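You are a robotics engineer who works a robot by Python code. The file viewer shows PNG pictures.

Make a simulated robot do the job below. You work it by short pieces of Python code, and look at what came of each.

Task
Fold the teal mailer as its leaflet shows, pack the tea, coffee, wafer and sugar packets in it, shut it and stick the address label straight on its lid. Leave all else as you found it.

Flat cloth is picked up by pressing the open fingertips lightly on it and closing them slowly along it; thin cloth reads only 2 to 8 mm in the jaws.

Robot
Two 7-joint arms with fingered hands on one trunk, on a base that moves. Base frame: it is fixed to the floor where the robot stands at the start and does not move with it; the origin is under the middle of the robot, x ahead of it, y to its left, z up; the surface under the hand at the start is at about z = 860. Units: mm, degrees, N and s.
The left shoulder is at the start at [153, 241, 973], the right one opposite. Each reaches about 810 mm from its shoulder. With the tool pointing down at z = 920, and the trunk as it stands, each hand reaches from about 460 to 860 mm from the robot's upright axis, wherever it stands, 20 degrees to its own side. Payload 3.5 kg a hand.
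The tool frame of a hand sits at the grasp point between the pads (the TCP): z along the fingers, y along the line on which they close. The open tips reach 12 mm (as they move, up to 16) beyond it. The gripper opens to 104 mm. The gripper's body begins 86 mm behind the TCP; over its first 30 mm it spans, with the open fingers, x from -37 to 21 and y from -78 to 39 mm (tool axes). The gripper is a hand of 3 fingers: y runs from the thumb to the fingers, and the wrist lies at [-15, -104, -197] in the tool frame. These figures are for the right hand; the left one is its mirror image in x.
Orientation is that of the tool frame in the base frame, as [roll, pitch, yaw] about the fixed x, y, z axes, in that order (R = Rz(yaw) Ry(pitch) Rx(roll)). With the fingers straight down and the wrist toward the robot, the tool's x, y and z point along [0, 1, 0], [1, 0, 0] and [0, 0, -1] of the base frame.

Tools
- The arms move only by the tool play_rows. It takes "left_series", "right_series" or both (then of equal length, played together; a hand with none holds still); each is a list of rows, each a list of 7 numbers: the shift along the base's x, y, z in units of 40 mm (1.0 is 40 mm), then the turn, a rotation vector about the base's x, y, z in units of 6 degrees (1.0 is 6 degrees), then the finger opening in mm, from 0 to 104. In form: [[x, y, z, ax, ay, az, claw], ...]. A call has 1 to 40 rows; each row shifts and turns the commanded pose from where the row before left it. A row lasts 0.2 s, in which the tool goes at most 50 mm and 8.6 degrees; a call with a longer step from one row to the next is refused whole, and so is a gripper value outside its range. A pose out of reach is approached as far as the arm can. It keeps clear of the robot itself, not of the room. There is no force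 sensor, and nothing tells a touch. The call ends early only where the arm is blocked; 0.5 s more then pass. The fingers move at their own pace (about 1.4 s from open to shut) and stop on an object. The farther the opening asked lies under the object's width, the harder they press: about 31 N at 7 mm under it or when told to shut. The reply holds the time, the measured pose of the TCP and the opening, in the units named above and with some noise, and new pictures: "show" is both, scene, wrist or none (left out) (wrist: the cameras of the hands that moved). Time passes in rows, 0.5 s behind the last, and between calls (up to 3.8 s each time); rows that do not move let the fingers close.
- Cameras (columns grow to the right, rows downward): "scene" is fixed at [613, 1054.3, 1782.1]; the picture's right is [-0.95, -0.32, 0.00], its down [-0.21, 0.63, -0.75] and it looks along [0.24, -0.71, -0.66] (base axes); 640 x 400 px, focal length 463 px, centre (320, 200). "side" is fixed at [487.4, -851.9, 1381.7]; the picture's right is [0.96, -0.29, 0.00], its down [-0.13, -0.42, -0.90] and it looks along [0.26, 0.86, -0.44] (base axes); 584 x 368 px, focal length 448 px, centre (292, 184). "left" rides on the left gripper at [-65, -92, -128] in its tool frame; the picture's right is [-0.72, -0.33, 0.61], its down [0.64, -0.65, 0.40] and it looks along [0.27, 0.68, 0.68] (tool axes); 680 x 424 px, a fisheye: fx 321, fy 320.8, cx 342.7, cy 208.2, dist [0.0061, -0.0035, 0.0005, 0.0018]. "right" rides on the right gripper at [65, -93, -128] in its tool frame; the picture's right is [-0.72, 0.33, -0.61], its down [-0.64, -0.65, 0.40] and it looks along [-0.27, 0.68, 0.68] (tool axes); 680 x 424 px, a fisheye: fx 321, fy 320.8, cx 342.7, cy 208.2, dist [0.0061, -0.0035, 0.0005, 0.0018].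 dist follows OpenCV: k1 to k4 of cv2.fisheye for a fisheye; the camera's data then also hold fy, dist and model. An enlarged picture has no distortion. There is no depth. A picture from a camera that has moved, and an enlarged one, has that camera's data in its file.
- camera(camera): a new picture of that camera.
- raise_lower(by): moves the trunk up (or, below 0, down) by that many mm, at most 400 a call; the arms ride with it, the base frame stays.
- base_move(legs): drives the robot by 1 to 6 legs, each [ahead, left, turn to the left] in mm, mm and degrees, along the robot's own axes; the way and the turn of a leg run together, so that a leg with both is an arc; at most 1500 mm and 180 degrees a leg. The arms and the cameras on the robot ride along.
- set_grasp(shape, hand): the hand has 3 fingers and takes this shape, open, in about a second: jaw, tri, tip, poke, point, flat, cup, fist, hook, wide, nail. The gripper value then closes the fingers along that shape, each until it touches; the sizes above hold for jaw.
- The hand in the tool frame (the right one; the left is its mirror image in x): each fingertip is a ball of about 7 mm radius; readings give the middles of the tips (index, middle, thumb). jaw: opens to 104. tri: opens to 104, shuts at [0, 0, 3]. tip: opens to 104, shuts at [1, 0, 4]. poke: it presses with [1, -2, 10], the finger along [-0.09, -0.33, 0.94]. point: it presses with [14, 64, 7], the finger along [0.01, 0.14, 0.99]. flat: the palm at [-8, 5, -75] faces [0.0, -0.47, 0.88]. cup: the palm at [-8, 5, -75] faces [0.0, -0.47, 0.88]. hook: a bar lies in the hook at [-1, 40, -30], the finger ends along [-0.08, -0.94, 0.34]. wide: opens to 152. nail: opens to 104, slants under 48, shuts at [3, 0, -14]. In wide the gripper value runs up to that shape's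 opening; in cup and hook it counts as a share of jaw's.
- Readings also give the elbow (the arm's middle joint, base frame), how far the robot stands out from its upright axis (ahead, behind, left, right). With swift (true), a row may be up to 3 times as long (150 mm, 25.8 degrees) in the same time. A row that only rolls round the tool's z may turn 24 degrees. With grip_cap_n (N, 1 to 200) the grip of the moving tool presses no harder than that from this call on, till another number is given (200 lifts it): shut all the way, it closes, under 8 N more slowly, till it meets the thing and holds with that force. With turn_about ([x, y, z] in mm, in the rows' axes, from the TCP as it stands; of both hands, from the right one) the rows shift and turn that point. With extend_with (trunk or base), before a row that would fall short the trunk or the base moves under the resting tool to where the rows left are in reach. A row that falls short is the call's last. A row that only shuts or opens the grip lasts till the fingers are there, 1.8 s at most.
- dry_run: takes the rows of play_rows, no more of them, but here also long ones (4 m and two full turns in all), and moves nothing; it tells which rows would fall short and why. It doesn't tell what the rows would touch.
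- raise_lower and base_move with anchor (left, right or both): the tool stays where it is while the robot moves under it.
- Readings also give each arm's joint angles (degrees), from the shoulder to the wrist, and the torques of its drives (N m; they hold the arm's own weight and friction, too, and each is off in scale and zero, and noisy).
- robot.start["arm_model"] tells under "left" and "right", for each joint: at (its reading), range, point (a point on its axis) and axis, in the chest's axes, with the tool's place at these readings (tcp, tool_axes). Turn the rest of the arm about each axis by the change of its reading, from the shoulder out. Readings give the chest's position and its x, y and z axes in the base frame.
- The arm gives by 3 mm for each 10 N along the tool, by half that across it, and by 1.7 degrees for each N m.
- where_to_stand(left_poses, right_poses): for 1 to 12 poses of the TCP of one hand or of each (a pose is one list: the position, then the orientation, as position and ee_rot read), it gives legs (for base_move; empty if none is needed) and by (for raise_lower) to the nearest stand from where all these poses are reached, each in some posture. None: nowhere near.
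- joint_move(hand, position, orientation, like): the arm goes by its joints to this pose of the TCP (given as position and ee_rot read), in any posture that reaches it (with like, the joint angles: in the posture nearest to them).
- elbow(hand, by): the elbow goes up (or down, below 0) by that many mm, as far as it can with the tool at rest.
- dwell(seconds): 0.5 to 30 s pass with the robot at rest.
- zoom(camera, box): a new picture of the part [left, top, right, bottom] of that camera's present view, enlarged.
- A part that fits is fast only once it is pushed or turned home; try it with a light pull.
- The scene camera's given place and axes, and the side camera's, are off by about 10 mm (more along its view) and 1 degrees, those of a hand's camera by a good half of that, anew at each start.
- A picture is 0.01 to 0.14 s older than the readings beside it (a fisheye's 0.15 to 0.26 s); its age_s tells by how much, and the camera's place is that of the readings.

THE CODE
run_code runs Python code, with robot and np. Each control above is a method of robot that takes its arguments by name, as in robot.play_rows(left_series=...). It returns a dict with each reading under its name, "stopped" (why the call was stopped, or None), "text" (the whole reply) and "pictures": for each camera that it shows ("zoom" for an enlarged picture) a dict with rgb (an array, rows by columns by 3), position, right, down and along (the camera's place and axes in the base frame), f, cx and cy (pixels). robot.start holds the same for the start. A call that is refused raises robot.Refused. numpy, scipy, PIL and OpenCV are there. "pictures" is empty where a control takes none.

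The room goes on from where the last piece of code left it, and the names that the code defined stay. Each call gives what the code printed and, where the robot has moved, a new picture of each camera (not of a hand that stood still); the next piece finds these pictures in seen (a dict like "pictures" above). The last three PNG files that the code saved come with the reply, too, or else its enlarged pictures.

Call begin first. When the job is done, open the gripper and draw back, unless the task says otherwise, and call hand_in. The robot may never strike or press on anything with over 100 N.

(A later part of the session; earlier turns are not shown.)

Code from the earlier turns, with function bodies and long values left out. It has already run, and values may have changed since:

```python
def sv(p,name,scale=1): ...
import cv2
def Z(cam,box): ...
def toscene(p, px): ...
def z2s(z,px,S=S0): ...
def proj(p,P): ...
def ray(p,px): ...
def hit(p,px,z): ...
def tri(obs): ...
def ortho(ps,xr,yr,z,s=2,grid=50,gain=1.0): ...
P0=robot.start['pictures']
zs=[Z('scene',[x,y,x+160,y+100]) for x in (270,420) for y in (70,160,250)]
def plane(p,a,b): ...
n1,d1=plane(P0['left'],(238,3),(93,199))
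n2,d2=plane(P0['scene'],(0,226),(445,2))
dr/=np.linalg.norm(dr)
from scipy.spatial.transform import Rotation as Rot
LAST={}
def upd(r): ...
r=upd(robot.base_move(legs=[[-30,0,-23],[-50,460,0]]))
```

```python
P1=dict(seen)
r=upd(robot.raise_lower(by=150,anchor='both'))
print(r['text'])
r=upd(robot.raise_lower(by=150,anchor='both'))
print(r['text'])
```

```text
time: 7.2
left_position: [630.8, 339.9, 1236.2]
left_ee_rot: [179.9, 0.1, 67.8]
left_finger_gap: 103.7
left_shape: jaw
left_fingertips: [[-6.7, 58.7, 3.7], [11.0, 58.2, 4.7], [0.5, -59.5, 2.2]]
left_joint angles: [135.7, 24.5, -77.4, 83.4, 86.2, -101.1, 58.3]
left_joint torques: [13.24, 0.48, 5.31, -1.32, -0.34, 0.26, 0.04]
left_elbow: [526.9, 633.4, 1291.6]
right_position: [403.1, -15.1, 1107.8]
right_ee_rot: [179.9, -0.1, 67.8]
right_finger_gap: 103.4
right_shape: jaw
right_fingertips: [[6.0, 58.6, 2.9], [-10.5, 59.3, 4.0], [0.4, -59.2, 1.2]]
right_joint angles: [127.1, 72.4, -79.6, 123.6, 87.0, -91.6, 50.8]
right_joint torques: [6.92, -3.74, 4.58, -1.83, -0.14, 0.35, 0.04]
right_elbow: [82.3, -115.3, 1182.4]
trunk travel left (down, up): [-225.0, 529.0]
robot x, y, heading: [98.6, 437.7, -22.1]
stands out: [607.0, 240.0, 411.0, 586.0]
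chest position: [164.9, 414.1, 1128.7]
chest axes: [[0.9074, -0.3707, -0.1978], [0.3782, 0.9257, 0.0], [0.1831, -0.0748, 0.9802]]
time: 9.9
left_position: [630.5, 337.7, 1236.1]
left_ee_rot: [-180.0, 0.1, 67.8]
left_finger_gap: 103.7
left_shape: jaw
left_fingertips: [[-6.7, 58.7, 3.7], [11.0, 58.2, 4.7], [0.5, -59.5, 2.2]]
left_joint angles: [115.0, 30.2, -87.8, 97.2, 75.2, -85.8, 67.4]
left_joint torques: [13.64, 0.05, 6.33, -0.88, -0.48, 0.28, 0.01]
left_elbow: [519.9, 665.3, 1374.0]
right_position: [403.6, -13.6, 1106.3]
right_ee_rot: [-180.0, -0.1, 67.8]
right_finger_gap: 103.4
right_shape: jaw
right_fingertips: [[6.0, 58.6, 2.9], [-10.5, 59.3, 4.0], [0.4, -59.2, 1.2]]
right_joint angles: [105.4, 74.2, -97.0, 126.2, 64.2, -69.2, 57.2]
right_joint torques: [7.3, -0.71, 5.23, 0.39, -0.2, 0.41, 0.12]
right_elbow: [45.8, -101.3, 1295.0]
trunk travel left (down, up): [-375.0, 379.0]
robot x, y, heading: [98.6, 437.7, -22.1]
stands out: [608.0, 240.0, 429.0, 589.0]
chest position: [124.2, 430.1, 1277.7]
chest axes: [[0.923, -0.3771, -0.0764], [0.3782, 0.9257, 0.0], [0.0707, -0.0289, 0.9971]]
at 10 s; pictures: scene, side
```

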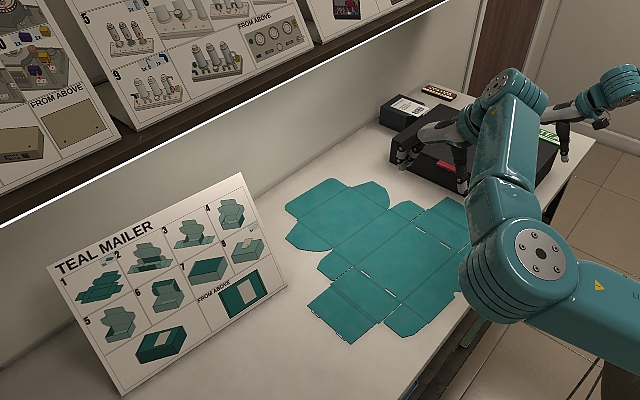

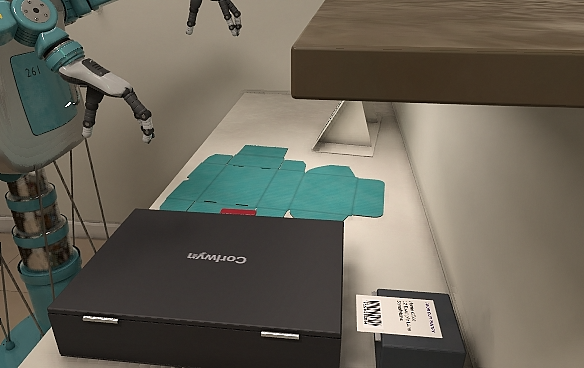

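```python
from scipy.spatial.transform import Slerp
from scipy.optimize import least_squares
PSI=-23.0
RT=Rot.from_euler('z',PSI,degrees=True)
OT=RT.apply([322,458,0])+np.array([0,0,860.])
def T2B(p): return RT.apply(np.asarray(p,float).reshape(-1,3)).reshape(np.shape(p))+OT
def B2T(p): return RT.inv().apply((np.asarray(p,float)-OT).reshape(-1,3)).reshape(np.shape(p))
DOWN=Rot.from_euler('xyz',[180,0,90],degrees=True)
def ori(yaw=0,pitch=0,roll=0):
    # table-frame orientation: pitch>0 tips the fingers toward tool +y (forward); roll about the forward axis (+ = fingertips go left); then yaw
    return Rot.from_euler('z',yaw,degrees=True)*Rot.from_euler('x',roll,degrees=True)*Rot.from_euler('y',-pitch,degrees=True)*DOWN
def meas(h,r=None):
    r=r or LAST
    return B2T(r[h+'_position']), RT.inv()*Rot.from_euler('xyz',r[h+'_ee_rot'],degrees=True)
CMD={}
def sync(h,g=None):
    p,R=meas(h); CMD[h]=[p,R,(CMD[h][2] if h in CMD else 104) if g is None else g]
sync('left');sync('right')
def ypr(R):
    e=(R*DOWN.inv()).as_euler('ZXY',degrees=True); return np.array([e[0],-e[2],e[1]])
def st():
    for h in('left','right'):
        p,R=meas(h)
        print(h[0].upper(),p,'ypr',ypr(R),'gap',LAST[h+'_finger_gap'],LAST[h+'_shape'],'| err',(p-CMD[h][0]),'%.1fdeg'%np.degrees((R*CMD[h][1].inv()).magnitude()),'| q',np.round(LAST[h+'_joint angles']).astype(int))
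def W(p=None,R=None,g=None,n=None): return dict(p=None if p is None else np.array(p,float),R=R,g=g,n=n)
def plan(L=None,R=None,v=25,w=6):
    ways={'left':L,'right':R}; ways={h:([x] if isinstance(x,dict) else list(x)) for h,x in ways.items() if x is not None}
    K=max(len(x) for x in ways.values())
    cur={h:list(CMD[h]) for h in ways}; seq={h:[] for h in ways}
    for k in range(K):
        tg={};n=1
        for h,x in ways.items():
            wp=x[k] if k<len(x) and x[k] is not None else W()
            tg[h]=[cur[h][0] if wp['p'] is None else wp['p'],cur[h][1] if wp['R'] is None else wp['R'],cur[h][2] if wp['g'] is None else wp['g']]
            n=max(n,wp['n'] or 1,int(np.ceil(np.linalg.norm(tg[h][0]-cur[h][0])/v-1e-6)),int(np.ceil(np.degrees((tg[h][1]*cur[h][1].inv()).magnitude())/w-1e-6)))
        for h in ways:
            rv=(tg[h][1]*cur[h][1].inv()).as_rotvec()
            for i in range(1,n+1):
                s=i/n; seq[h].append([cur[h][0]+(tg[h][0]-cur[h][0])*s,Rot.from_rotvec(rv*s)*cur[h][1],cur[h][2]+(tg[h][2]-cur[h][2])*s])
            cur[h]=tg[h]
    return seq
def torows(start,seq):
    rows=[];c=start
    for s in seq:
        rows.append([float(x) for x in RT.apply(s[0]-c[0])/40]+[float(x) for x in np.degrees(RT.apply((s[1]*c[1].inv()).as_rotvec()))/6]+[float(s[2])]);c=s
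    return rows
def go(L=None,R=None,v=25,w=6,quiet=False,**kw):
    seq=plan(L,R,v,w);N=len(next(iter(seq.values())))
    for i in range(0,N,40):
        a={h+'_series':torows(CMD[h],s[i:i+40]) for h,s in seq.items()}
        r=upd(robot.play_rows(**a,**kw))
        for h,s in seq.items(): CMD[h]=list(s[i:i+40][-1])
        if r['stopped']:
            print('STOPPED:',r['stopped']); st()
            for h in seq: sync(h)
            raise RuntimeError('stopped')
    if not quiet: st()
    return r
def shape(s,h):
    r=upd(robot.set_grasp(shape=s,hand=h)); CMD[h][2]=152 if s=='wide' else 104
    if r['stopped']: print('STOPPED',r['stopped'])
    return r
AM=robot.start['arm_model']
def fk(h,q,chest=None):
    m=AM[h]; R=np.eye(3);t=np.zeros(3);pts=[];axs=[]
    for i in range(7):
        p=R@np.array(m['point'][i])+t;a=R@np.array(m['axis'][i]);a/=np.linalg.norm(a)
        pts.append(p);axs.append(a)
        Ri=Rot.from_rotvec(a*np.radians(q[i]-m['at'][i])).as_matrix()
        R=Ri@R;t=Ri@(t-p)+p
    tcp=R@np.array(m['tcp'])+t;Rt=R@np.array(m['tool_axes']).T
    cp,ca=chest or (np.array(LAST['chest position']),np.array(LAST['chest axes']).T)
    M=RT.inv().as_matrix()@ca;o=B2T(cp)
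    return M@tcp+o,M@Rt,np.array(pts)@M.T+o,np.array(axs)@M.T
for h in('left','right'):
    p,R,pts,ax=fk(h,LAST[h+'_joint angles']);print(p,meas(h)[0]);print(pts)
go(L=W([150,150,300],ori(0)),R=W([150,-150,300],ori(0)))
```

```text
[126.9 100.7 374.5] [126.4  99.2 376.1]
[[-358.1  160.2  416.2]
 [-359.   227.2  416.2]
 [-286.5  273.7  443.8]
 [-103.7  357.6  514.1]
 [ -46.7  287.7  538.9]
 [  22.3  114.4  571.8]
 [  55.4  114.9  527.8]]
[  55.1 -314.3  244.1] [  54.8 -312.8  246.3]
[[-353.4 -186.8  416.2]
 [-352.5 -253.8  416.2]
 [-327.2 -340.5  420.8]
 [-240.4 -534.7  433.7]
 [-163.7 -481.4  437.7]
 [ -48.8 -330.9  441.5]
 [ -15.9 -330.5  397.5]]
L [150.2 150.  300.5] ypr [ 0.3 -0.1 -0.1] gap 103.7 jaw | err [0.2 0.  0.5] 0.3deg | q [106  38 -91 100  67 -77  64]
R [ 149.  -152.5  301. ] ypr [ 0.3 -0.2 -0.1] gap 103.4 jaw | err [-1.  -2.5  1. ] 0.4deg | q [107  37 -92 101  67 -78  67]
at 12 s; pictures: scene, right, left, side
```

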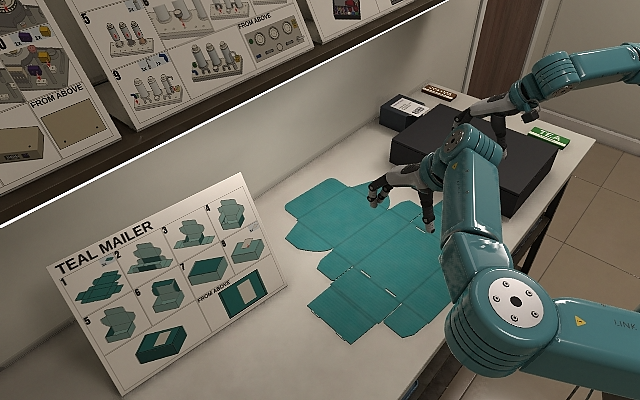

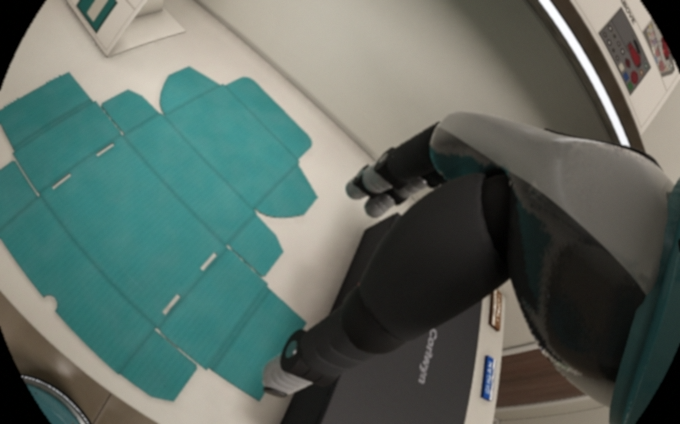

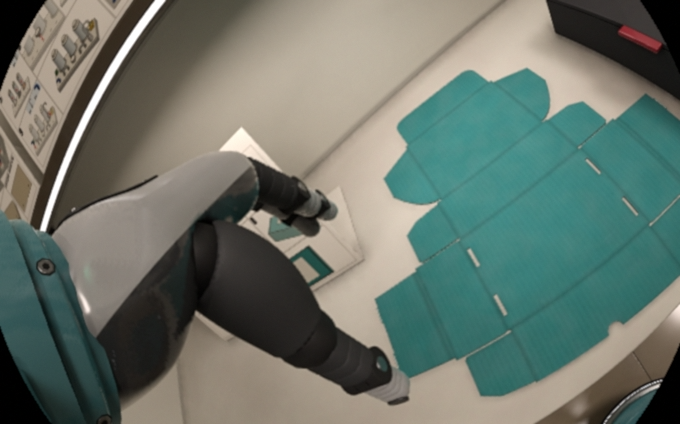

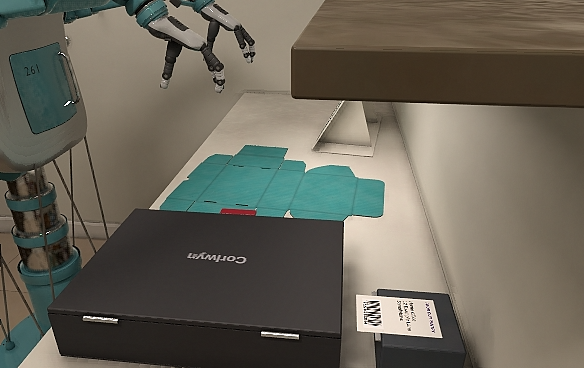

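```python
sync('left');sync('right')
views=[]
def snap(h):
    r=upd(robot.camera(camera=h)); p=r['pictures'][h]; p['cam']=h
    if h in('left','right'):
        p['tool']=meas(h)
    return p
poses=[((150,150,300),(0,0,0)),((150,120,180),(0,0,0)),((230,130,180),(-30,0,0)),((120,110,200),(25,-15,0)),((200,160,230),(-50,0,-10)),((130,120,130),(0,-10,-15)),((180,130,260),(-15,-20,0))]
for p,o in poses:
    go(L=W(p,ori(*o)),R=W([p[0],-p[1],p[2]+20],ori(-o[0],o[1],-o[2])),v=35,w=7)
    robot.dwell(seconds=0.5)
    views+= [snap('left'),snap('right')]
print(snap('left').keys(), LAST.keys())
```

```text
L [150.  150.3 299.9] ypr [-0.2 -0.1  0. ] gap 103.7 jaw | err [-0.   0.3 -0.1] 0.2deg | q [106  38 -91 100  67 -77  64]
R [ 148.8 -150.1  321. ] ypr [-0.3 -0.3  0. ] gap 103.4 jaw | err [-1.2 -0.1  1. ] 0.4deg | q [108  36 -90  99  69 -80  66]
L [149.4 120.8 182.1] ypr [-0.2 -0.1  0. ] gap 103.7 jaw | err [-0.6  0.8  2.1] 0.2deg | q [ 95  34 -98 100  53 -69  74]
R [ 151.5 -119.3  200.1] ypr [-0.2  0.3  0.2] gap 103.4 jaw | err [1.5 0.7 0.1] 0.4deg | q [ 98  31 -99 100  56 -72  78]
L [229.5 130.8 179.8] ypr [-30.2   0.3   0.1] gap 103.7 jaw | err [-0.5  0.8 -0.2] 0.4deg | q [ 92  29 -94  70  81 -48  14]
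R [ 229.4 -128.2  200.3] ypr [30.   0.2  0. ] gap 103.4 jaw | err [-0.6  1.8  0.3] 0.2deg | q [ 94  28 -94  72  80 -51  19]
L [120.4 110.6 198.8] ypr [ 24.8 -14.8   0.2] gap 103.7 jaw | err [ 0.4  0.6 -1.2] 0.3deg | q [100  26 -99  92  73 -84  91]
R [ 120.2 -110.2  218.9] ypr [-25.4 -14.4   0. ] gap 103.4 jaw | err [ 0.2 -0.2 -1.1] 0.7deg | q [103  24 -98  91  75 -86  94]
L [202.  161.2 229.3] ypr [-50.4   0.1 -10. ] gap 103.7 jaw | err [ 2.   1.2 -0.7] 0.4deg | q [ 89  32 -79  58 107 -65 -27]
R [ 201.4 -161.6  249.3] ypr [49.7  0.2 10. ] gap 103.4 jaw | err [ 1.4 -1.6 -0.7] 0.4deg | q [ 91  33 -80  64 105 -64 -19]
L [130.6 119.4 129.6] ypr [ -0.3 -10.  -14.8] gap 103.7 jaw | err [ 0.6 -0.6 -0.4] 0.4deg | q [ 88  40 -98  96  66 -53  67]
R [ 129.5 -117.5  149.9] ypr [-0.4 -9.7 15.1] gap 103.4 jaw | err [-0.5  2.5 -0.1] 0.6deg | q [ 90  38 -97  98  65 -56  73]
L [179.6 130.5 258.6] ypr [-15.6 -20.2   0.1] gap 103.7 jaw | err [-0.4  0.5 -1.4] 0.6deg | q [104  21 -95  64  91 -77  26]
R [ 179.9 -128.8  279.6] ypr [ 14.9 -19.8   0. ] gap 103.9 jaw | err [-0.1  1.2 -0.4] 0.2deg | q [105  20 -92  64  90 -80  30]
dict_keys(['position', 'right', 'down', 'along', 'f', 'cx', 'cy', 'fy', 'dist', 'model', 'age_s', 'rgb', 'cam', 'tool']) dict_keys(['stopped', 'text', 'time', 'left_position', 'left_ee_rot', 'left_finger_gap', 'left_shape', 'left_fingertips', 'left_joint angles', 'left_joint torques', 'left_elbow', 'right_position', 'right_ee_rot', 'right_finger_gap', 'right_shape', 'right_fingertips', 'right_joint angles', 'right_joint torques', 'right_elbow', 'trunk travel left (down, up)', 'robot x, y, heading', 'stands out', 'chest position', 'chest axes', "left joints allow a turn about the tool's z of", "right joints allow a turn about the tool's z of", 'taken'])
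at 29 s; pictures: scene, right, left, side
```

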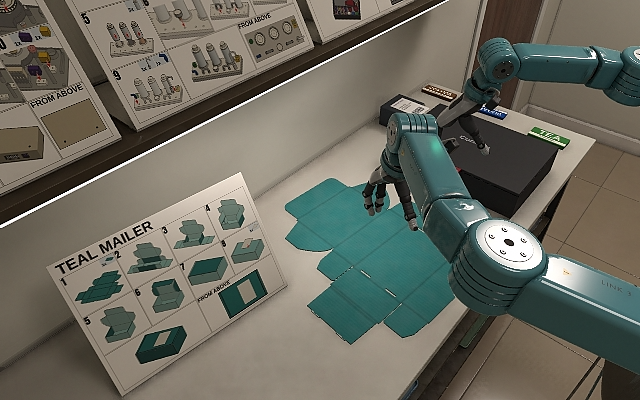

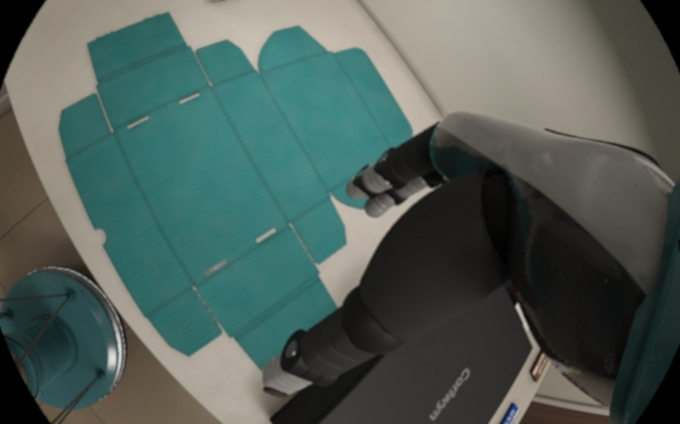

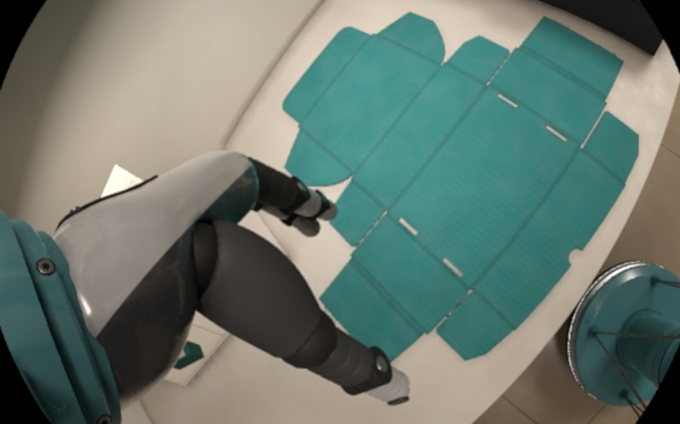

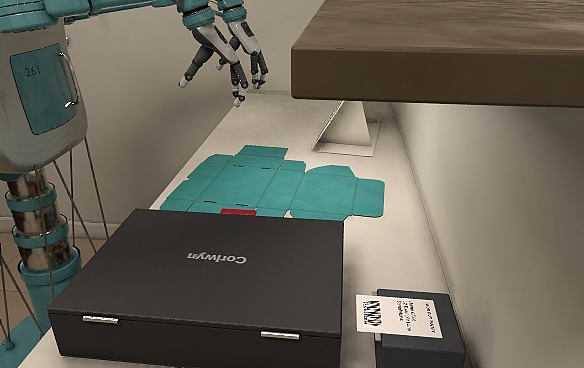

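```python
COR={c:np.zeros(6) for c in('scene','side','left','right')}
NOM={'scene':P0['scene'],'side':P0['side']}
MOUNT={'right':np.array([[-0.72,0.33,-0.61],[-0.64,-0.65,0.40],[-0.27,0.68,0.68]]),'left':np.array([[-0.72,-0.33,0.61],[0.64,-0.65,0.40],[0.27,0.68,0.68]])}
def toT(p,cam=None,cor=None):
    cam=cam or p['cam'];q=dict(p);q['cam']=cam
    c=(cor or COR)[cam]
    A=RT.inv().apply(np.array([p['right'],p['down'],p['along']],float))
    if cam in NOM: F=RT.inv().apply(np.array([NOM[cam][k] for k in('right','down','along')]))
    else: F=p.get('F',A)
    Rc=Rot.from_rotvec(np.radians(c[3:])@F)
    A=Rc.apply(A)
    q['position']=B2T(p['position'])+c[:3]@F;q['right'],q['down'],q['along']=A
    return q
zsT=[toT(z,'scene') for z in zs]
tpl=ortho(zsT,(0,620),(-320,320),3,s=2,grid=0,gain=1.3)
sv(ortho(zsT,(0,620),(-320,320),3,s=2,gain=1.3),'a.png')
```

```text
at 29 s; pictures: a.png
```

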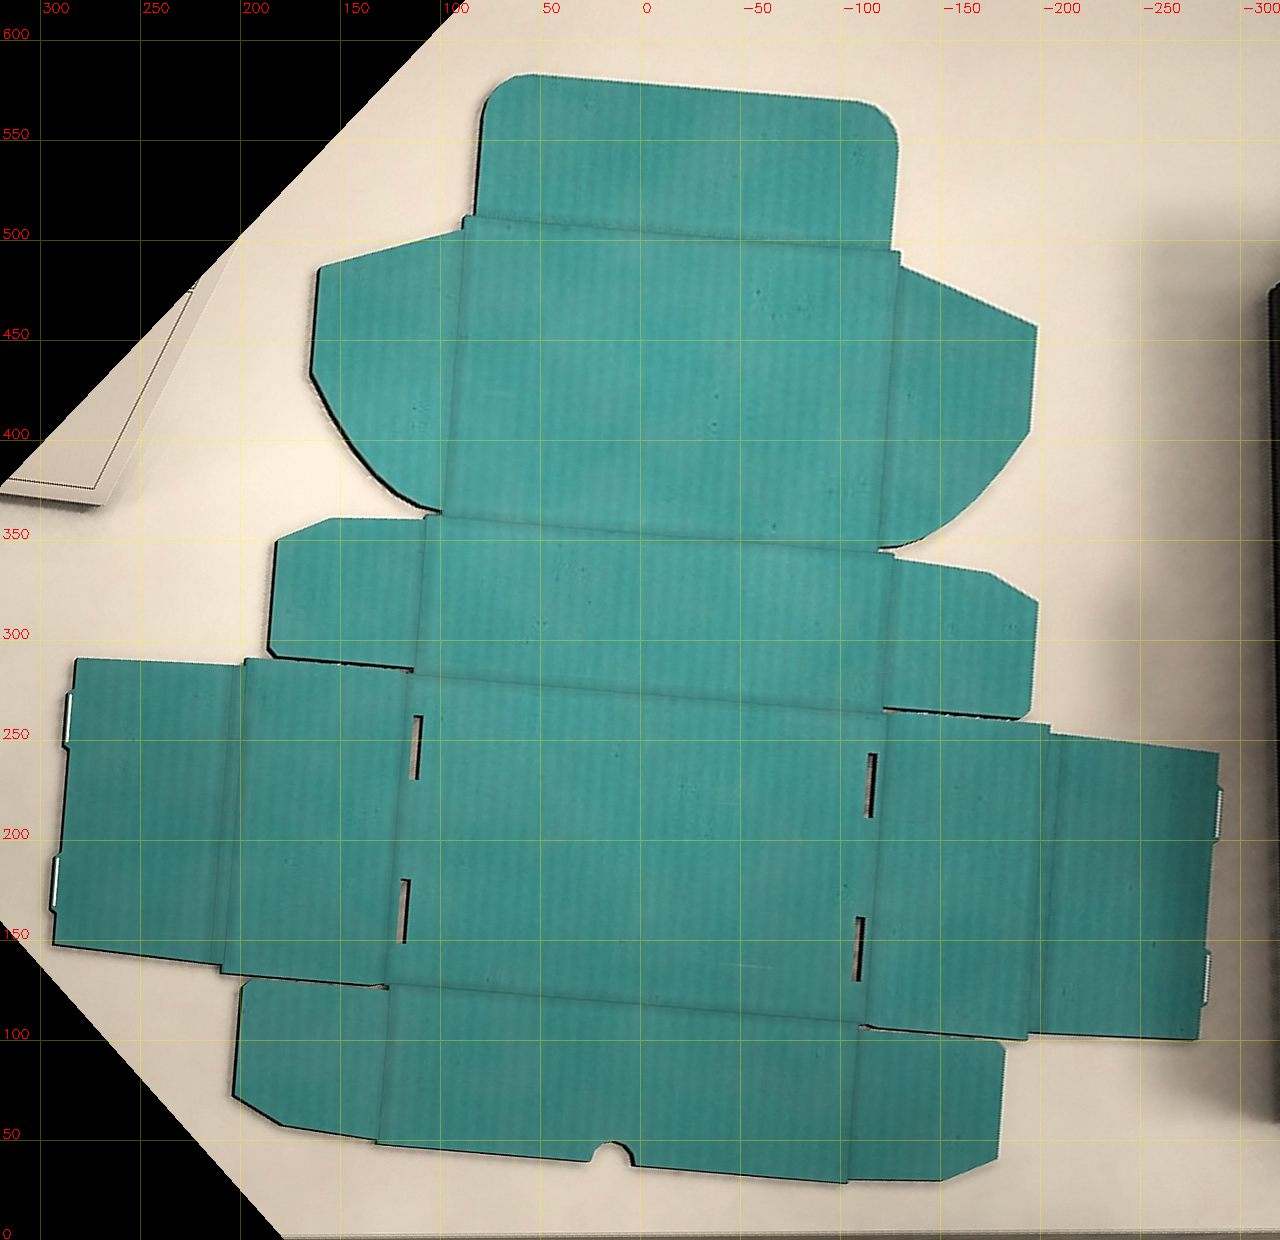

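```python
kp=[(54,944),(78,659),(277,541),(333,519),(236,1095),(283,1125),(312,374),(321,268),(463,225),(500,85),(890,112),(898,258),(1037,326),(1030,431),(1038,601),(990,573),(1218,753),(1197,1039),(997,1158),(941,1180),(612,1150),(417,748),(404,911),(871,785),(859,949),(435,512),(885,550)]
KP=np.array([[620-r/2,320-c/2,3] for c,r in kp])
def tealness(im):
    im=im.astype(np.float32)+4
    return np.clip((im[...,1]-im[...,0])/(im[...,1]+im[...,0])/0.25,0,1)
def patch(p,X,hw,s=2):
    g=np.arange(hw,-hw-1e-6,-1/s);A,B=np.meshgrid(g,g,indexing='ij')
    uv=proj(p,np.stack([X[0]+A,X[1]+B,np.full_like(A,X[2])],-1)).astype(np.float32)
    h,w=p['rgb'].shape[:2];ok=(uv[...,0].min()>0)&(uv[...,0].max()<w-1)&(uv[...,1].min()>0)&(uv[...,1].max()<h-1)
    return cv2.remap(p['rgb'],uv[...,0],uv[...,1],cv2.INTER_LINEAR),ok
def linteal(im):
    im=im.astype(np.float32); return (im[...,1]-im[...,0])
tl=cv2.GaussianBlur(linteal(tpl),(0,0),1.5)
sidez=[dict(Z('side',b),cam='side') for b in([150,130,290,220],[260,130,400,225])]
allv=views+sidez+[dict(z,cam='scene') for z in zs]+[dict(P0['left'],cam='left'),dict(P1['left'],cam='left'),dict(P1['right'],cam='right')]
def match(KPc,sr):
    obs=[]
    for vi,v in enumerate(allv):
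        p=toT(v)
        for ki,(c,r) in enumerate(kp):
            hw=20 if 21<=ki<=24 else 14
            t=tl[r-2*hw:r+2*hw+1,c-2*hw:c+2*hw+1]
            pa,ok=patch(p,KPc[ki],hw+sr)
            if not ok: continue
            m=cv2.matchTemplate(linteal(pa),t,cv2.TM_CCOEFF_NORMED);_,mx,_,(j,i)=cv2.minMaxLoc(m)
            if mx<0.85 or i in(0,m.shape[0]-1) or j in(0,m.shape[1]-1): continue
            di=(m[i-1,j]-m[i+1,j])/(2*(m[i-1,j]-2*m[i,j]+m[i+1,j]));dj=(m[i,j-1]-m[i,j+1])/(2*(m[i,j-1]-2*m[i,j]+m[i,j+1]))
            X=KPc[ki]+np.array([sr-(i+di)/2,sr-(j+dj)/2,0]);obs.append((vi,ki,proj(p,X)))
    return obs
cams=['scene','side','left','right']
def bundle(obs,KPc):
    byv={}
    for vi,ki,px in obs: byv.setdefault(vi,[]).append((ki,px))
    def un(x): return {c:x[6*i:6*i+6] for i,c in enumerate(cams)},np.c_[x[25:].reshape(-1,2),np.full(len(kp),x[24])]
    def res(x):
        cor,K=un(x);out=[]
        for vi,l in byv.items():
            p=toT(allv[vi],cor=cor);ks=[k for k,_ in l];e=(proj(p,K[ks])-np.array([q for _,q in l]))
            out.append((e*np.linalg.norm(K[ks]-p['position'],axis=1)[:,None]/p['f']).ravel()/0.6)
        out.append(x[:24]/np.array([10,10,15,1,1,1]*2+[5,5,5,.6,.6,.6]*2));out.append((K[:,:2]-KP[:,:2]).ravel()/50)
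        return np.concatenate(out)
    x0=np.r_[np.concatenate([COR[c] for c in cams]),KPc[0,2],KPc[:,:2].ravel()]
    s=least_squares(res,x0,loss='soft_l1');cor,K=un(s.x);print('n',len(obs),'rms',np.sqrt(np.mean(s.fun**2))*.6,'med',np.median(abs(s.fun))*.6)
    return cor,K
KPc=KP.copy()
for sr in(22,8,5):
    obs=match(KPc,sr);cor,KPc=bundle(obs,KPc);COR.update(cor)
for c in cams: print(c,np.round(COR[c],2).tolist())
print(KPc[0,2],(KPc-KP)[[0,9,16,20]], np.bincount([o[0] for o in obs]))
```

```text
n 342 rms 2.273070524062251 med 0.48856379257029314
n 378 rms 0.9373893179220696 med 0.4629663197826403
n 386 rms 0.9172666557390186 med 0.465730709796332
scene [7.14, 5.97, 37.02, 0.39, -0.05, 0.59]
side [-0.44, 0.48, 5.6, 0.26, -0.28, -0.33]
left [-0.1, -7.22, 0.17, 0.63, 0.11, -0.02]
right [3.96, 5.01, 13.27, 0.1, -0.51, 0.24]
0.7125091436868993 [[  9.6 -12.   -2.3]
 [ -0.2 -12.7  -2.3]
 [  3.5   1.2  -2.3]
 [  9.5  -3.4  -2.3]] [24 24 21 18 18 16 17 17 19 16 20 17 25 22  9 12  0 12  7  0  4  2 23 25 18]
at 29 s; pictures: 067_zoom.png, 068_zoom.png
```

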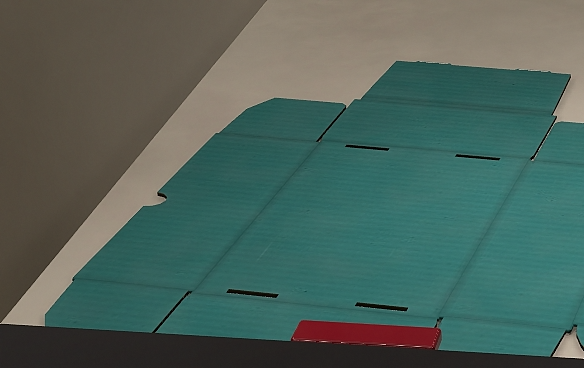

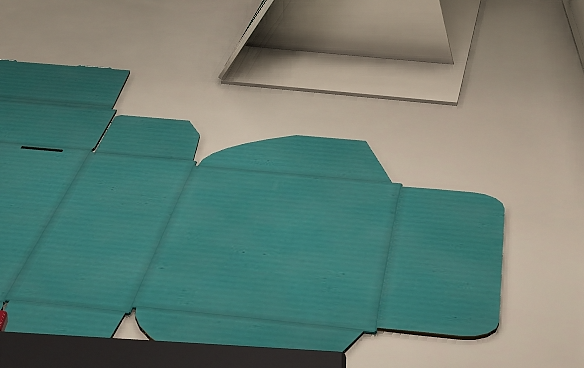

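```python
go(L=W([130,260,260],ori(0)),R=W([200,-200,280],ori(10,0,0)),v=35,w=7)
def zoomat(cam,X,size):
    # X: table-frame point, size: mm across
    if cam in NOM: p=toT(NOM[cam],cam)
    else: p=toT(snap(cam))
    uv=proj(p,X);d=np.linalg.norm(np.array(X)-p['position']);h,w=p['rgb'].shape[:2]
    hw=size/2/d*p['f'];hh=hw*h/w
    b=[max(0,uv[0]-hw),max(0,uv[1]-hh),min(w,uv[0]+hw),min(h,uv[1]+hh)]
    z=upd(robot.zoom(camera=cam,box=[int(round(x)) for x in b]))['pictures']['zoom'];z=dict(z)
    if cam not in NOM: z['F']=RT.inv().apply(np.array([p['right'],p['down'],p['along']]))
    return toT(z,cam)
def tips(h):
    p,R=meas(h);return p+R.apply(np.array(LAST[h+'_fingertips']))
def mark(p,pts,col=(255,0,0),im=None):
    im=p['rgb'].copy() if im is None else im
    for uv in proj(p,np.atleast_2d(pts)): cv2.circle(im,(int(round(uv[0])),int(round(uv[1]))),2,col,-1)
    return im
def tile(ims,nc):
    ims=[i['rgb'] if isinstance(i,dict) else i for i in ims]
    h=max(i.shape[0] for i in ims);w=max(i.shape[1] for i in ims);nr=-(-len(ims)//nc)
    o=np.zeros((h*nr,w*nc,3),np.uint8)
    for k,i in enumerate(ims): o[k//nc*h:k//nc*h+i.shape[0],k%nc*w:k%nc*w+i.shape[1]]=i
    return o
HS={};ims=[]
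for s,g in [('jaw',104),('jaw',40),('jaw',0),('nail',48),('nail',25),('nail',0),('poke',None),('point',None),('flat',None),('hook',None),('wide',None),('tip',0)]:
    if LAST['right_shape']!=s: shape(s,'right')
    if g is not None: go(R=W(g=g),quiet=True)
    upd(robot.dwell(seconds=0.7))
    p,R=meas('right');z=zoomat('side',p+R.apply([0,0,-50]),300)
    HS[(s,g)]=(z,meas('right'),np.array(LAST['right_fingertips']))
    print(s,g,LAST['right_finger_gap'],LAST['right_fingertips'])
    im=mark(z,tips('right'));im=mark(z,p,(255,255,0),im);cv2.putText(im,f'{s} {g}',(5,25),0,.8,(255,255,0),2);ims.append(im)
sv(tile(ims[:6],3),'a.png');sv(tile(ims[6:],3),'b.png')
```

```text
L [129.9 261.  259. ] ypr [-0.2 -0.2  0. ] gap 103.7 jaw | err [-0.1  1.  -1. ] 0.3deg | q [107  57 -98 108  68 -67  55]
R [ 200.4 -197.1  280. ] ypr [9.8 0.2 0.1] gap 103.9 jaw | err [0.4 2.9 0. ] 0.3deg | q [106  40 -96  89  74 -64  45]
jaw 104 103.9 [[6.0, 58.6, 2.9], [-10.5, 59.3, 4.0], [0.4, -59.2, 1.2]]
jaw 40 39.2 [[6.1, 26.6, 3.8], [-11.2, 26.4, 4.2], [0.4, -27.8, 3.0]]
jaw 0 0.0 [[7.2, 1.8, 4.2], [-11.9, 0.3, 2.6], [-1.4, -1.3, -0.2]]
nail 48 47.1 [[0.9, 30.6, -14.0], [-9.0, -3.9, -46.7], [0.8, -32.1, -13.8]]
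nail 25 25.6 [[2.1, 20.6, -14.0], [-9.0, -3.9, -46.7], [2.2, -20.4, -15.2]]
nail 0 0.0 [[5.6, 3.1, -14.1], [-8.9, -4.9, -53.8], [0.7, -6.2, -15.9]]
poke None 0.0 [[2.6, 0.2, 3.3], [-9.3, -2.4, -47.5], [6.6, -3.2, -41.1]]
point None 0.0 [[12.9, 59.1, 3.4], [-9.9, -6.7, -58.3], [17.8, 30.6, -27.3]]
flat None 0.0 [[11.5, 94.9, -23.1], [-11.2, 105.8, -20.2], [41.0, 57.0, -47.0]]
hook None 39.9 [[8.2, 32.9, -16.2], [-11.2, 37.1, -10.4], [48.8, 49.3, -41.4]]
wide None 152.0 [[6.3, 82.4, -14.4], [-10.8, 82.9, -12.7], [0.1, -83.3, -15.0]]
tip 0 0.2 [[5.5, -15.2, -4.3], [-9.1, -3.1, -54.1], [-5.7, 7.1, -3.8]]
at 60 s; pictures: scene, right, left, side, a.png, b.png
```

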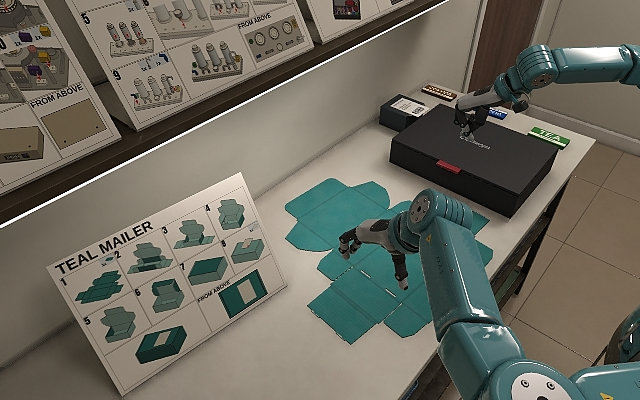

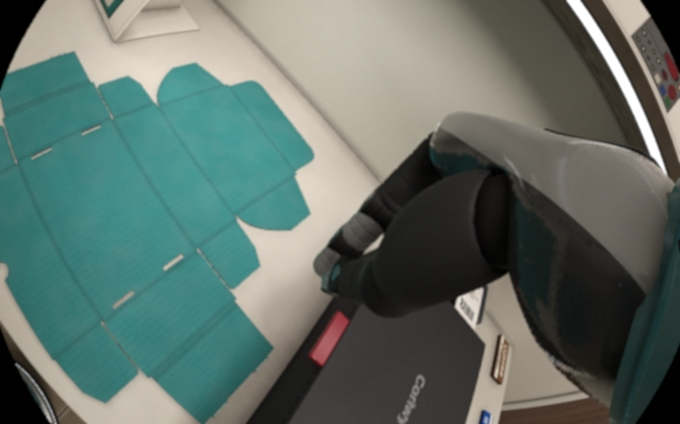

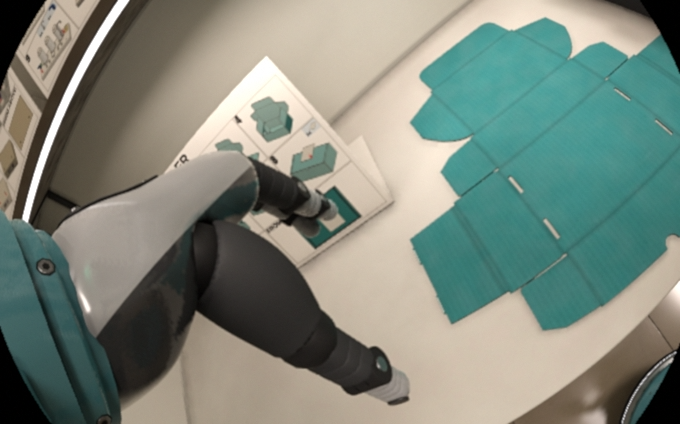

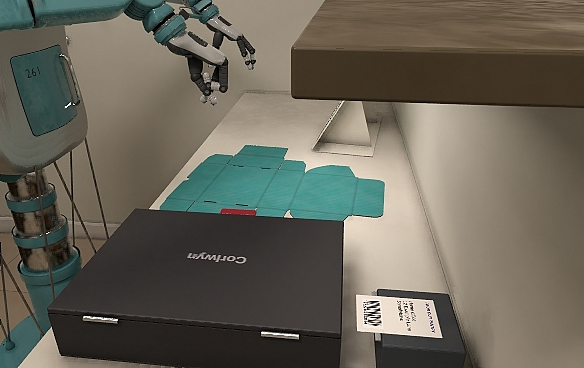

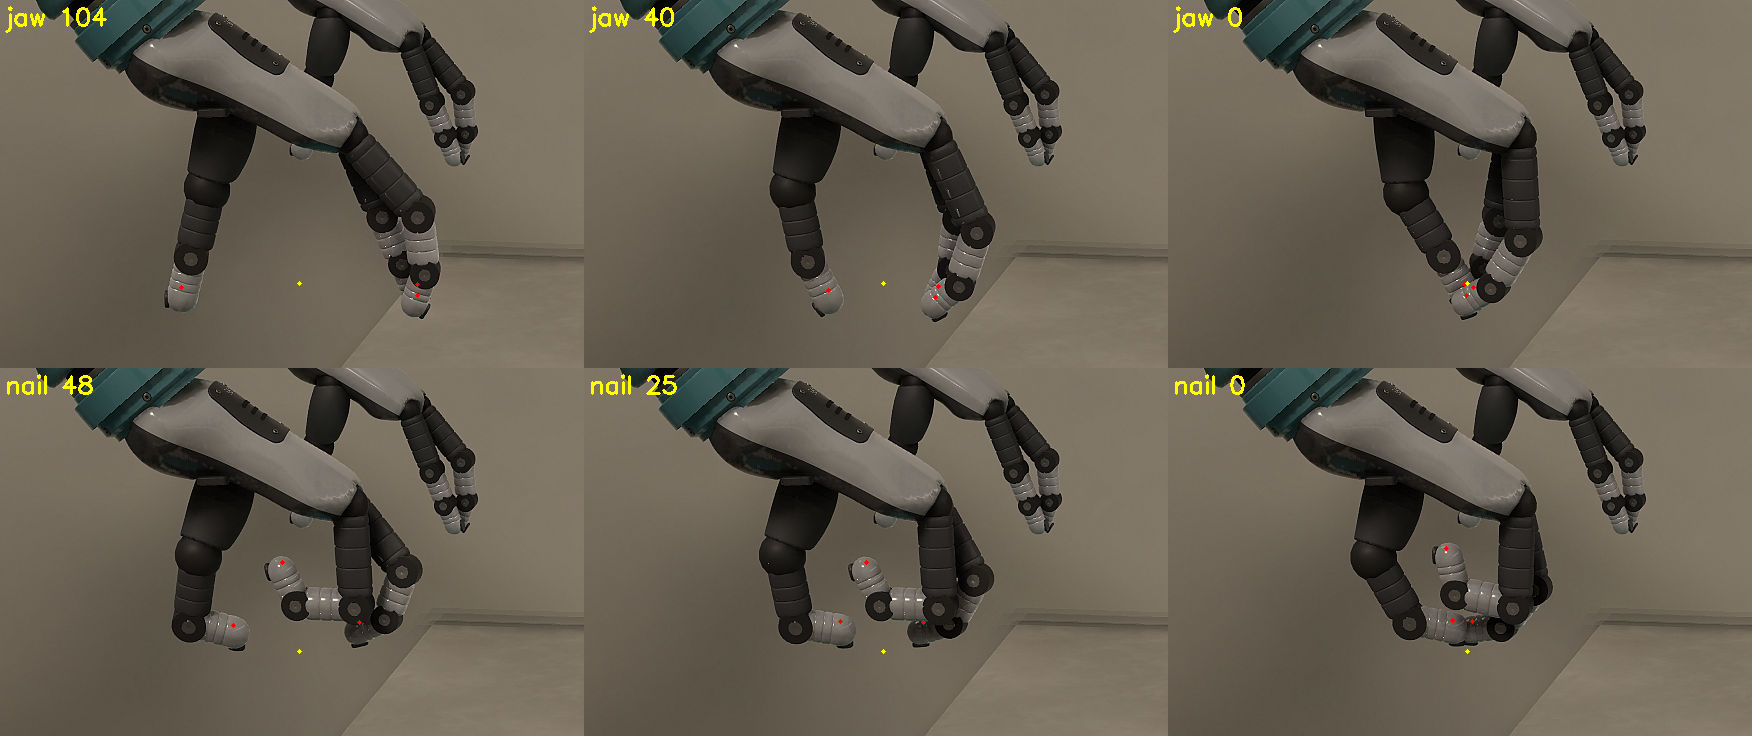

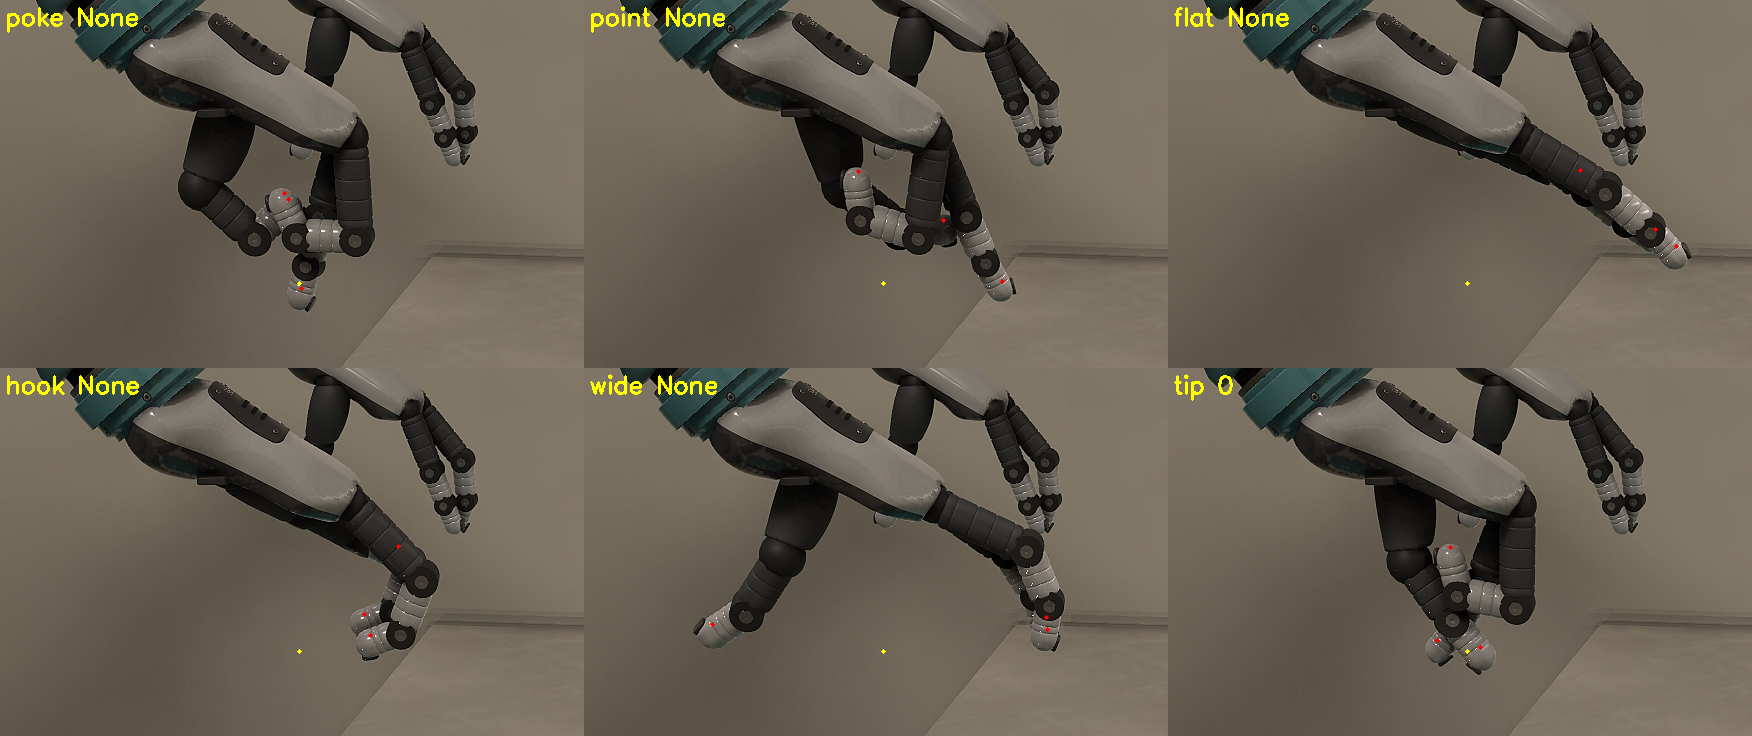

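```python
shape('jaw','right')
K=KPc
ctr=K[21:25].mean(0); vdir=(K[21]+K[22]-K[23]-K[24]+K[0]+K[1]-K[16]-K[17])[:2]; ang=np.degrees(np.arctan2(-vdir[0],vdir[1]))
print(ctr,ang)
BX=dict(c=np.array([ctr[0],ctr[1],0.]),yaw=ang)
def Rb(): return Rot.from_euler('z',BX['yaw'],degrees=True)
def b2t(p): return Rb().apply(np.asarray(p,float).reshape(-1,3)).reshape(np.shape(p))+BX['c']
def t2b(p): return Rb().inv().apply((np.asarray(p,float)-BX['c']).reshape(-1,3)).reshape(np.shape(p))
def toBox(p):
    q=dict(p);q['position']=t2b(p['position'])
    for k in('right','down','along'): q[k]=Rb().inv().apply(p[k])
    return q
print(np.round(t2b(K)[:,:2],1).tolist())
zsB=[toBox(toT(z,'scene')) for z in zs]
sv(ortho(zsB,(-170,110),(-300,0),KPc[0,2],s=4,grid=10,gain=1.3),'a.png')
sv(ortho(zsB,(110,380),(-210,0),KPc[0,2],s=4,grid=10,gain=1.3),'b.png')
```

```text
[202.2  -4.    0.7] -5.104614728096802
[[-69.7, 279.9], [69.7, 279.0], [135.7, 186.6], [148.6, 160.4], [-136.9, 186.2], [-149.3, 162.1], [218.8, 175.0], [271.3, 175.0], [298.0, 106.9], [368.2, 94.4], [370.9, -95.5], [299.2, -105.1], [272.1, -174.7], [220.9, -175.2], [137.1, -185.4], [148.8, -160.8], [69.9, -278.6], [-69.8, -279.1], [-136.4, -185.7], [-149.4, -159.6], [-148.4, 1.5], [40.2, 111.1], [-40.2, 111.5], [40.3, -111.2], [-40.4, -111.4], [156.7, 109.7], [156.0, -109.2]]
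at 61 s; pictures: scene, right, side, a.png, b.png
```

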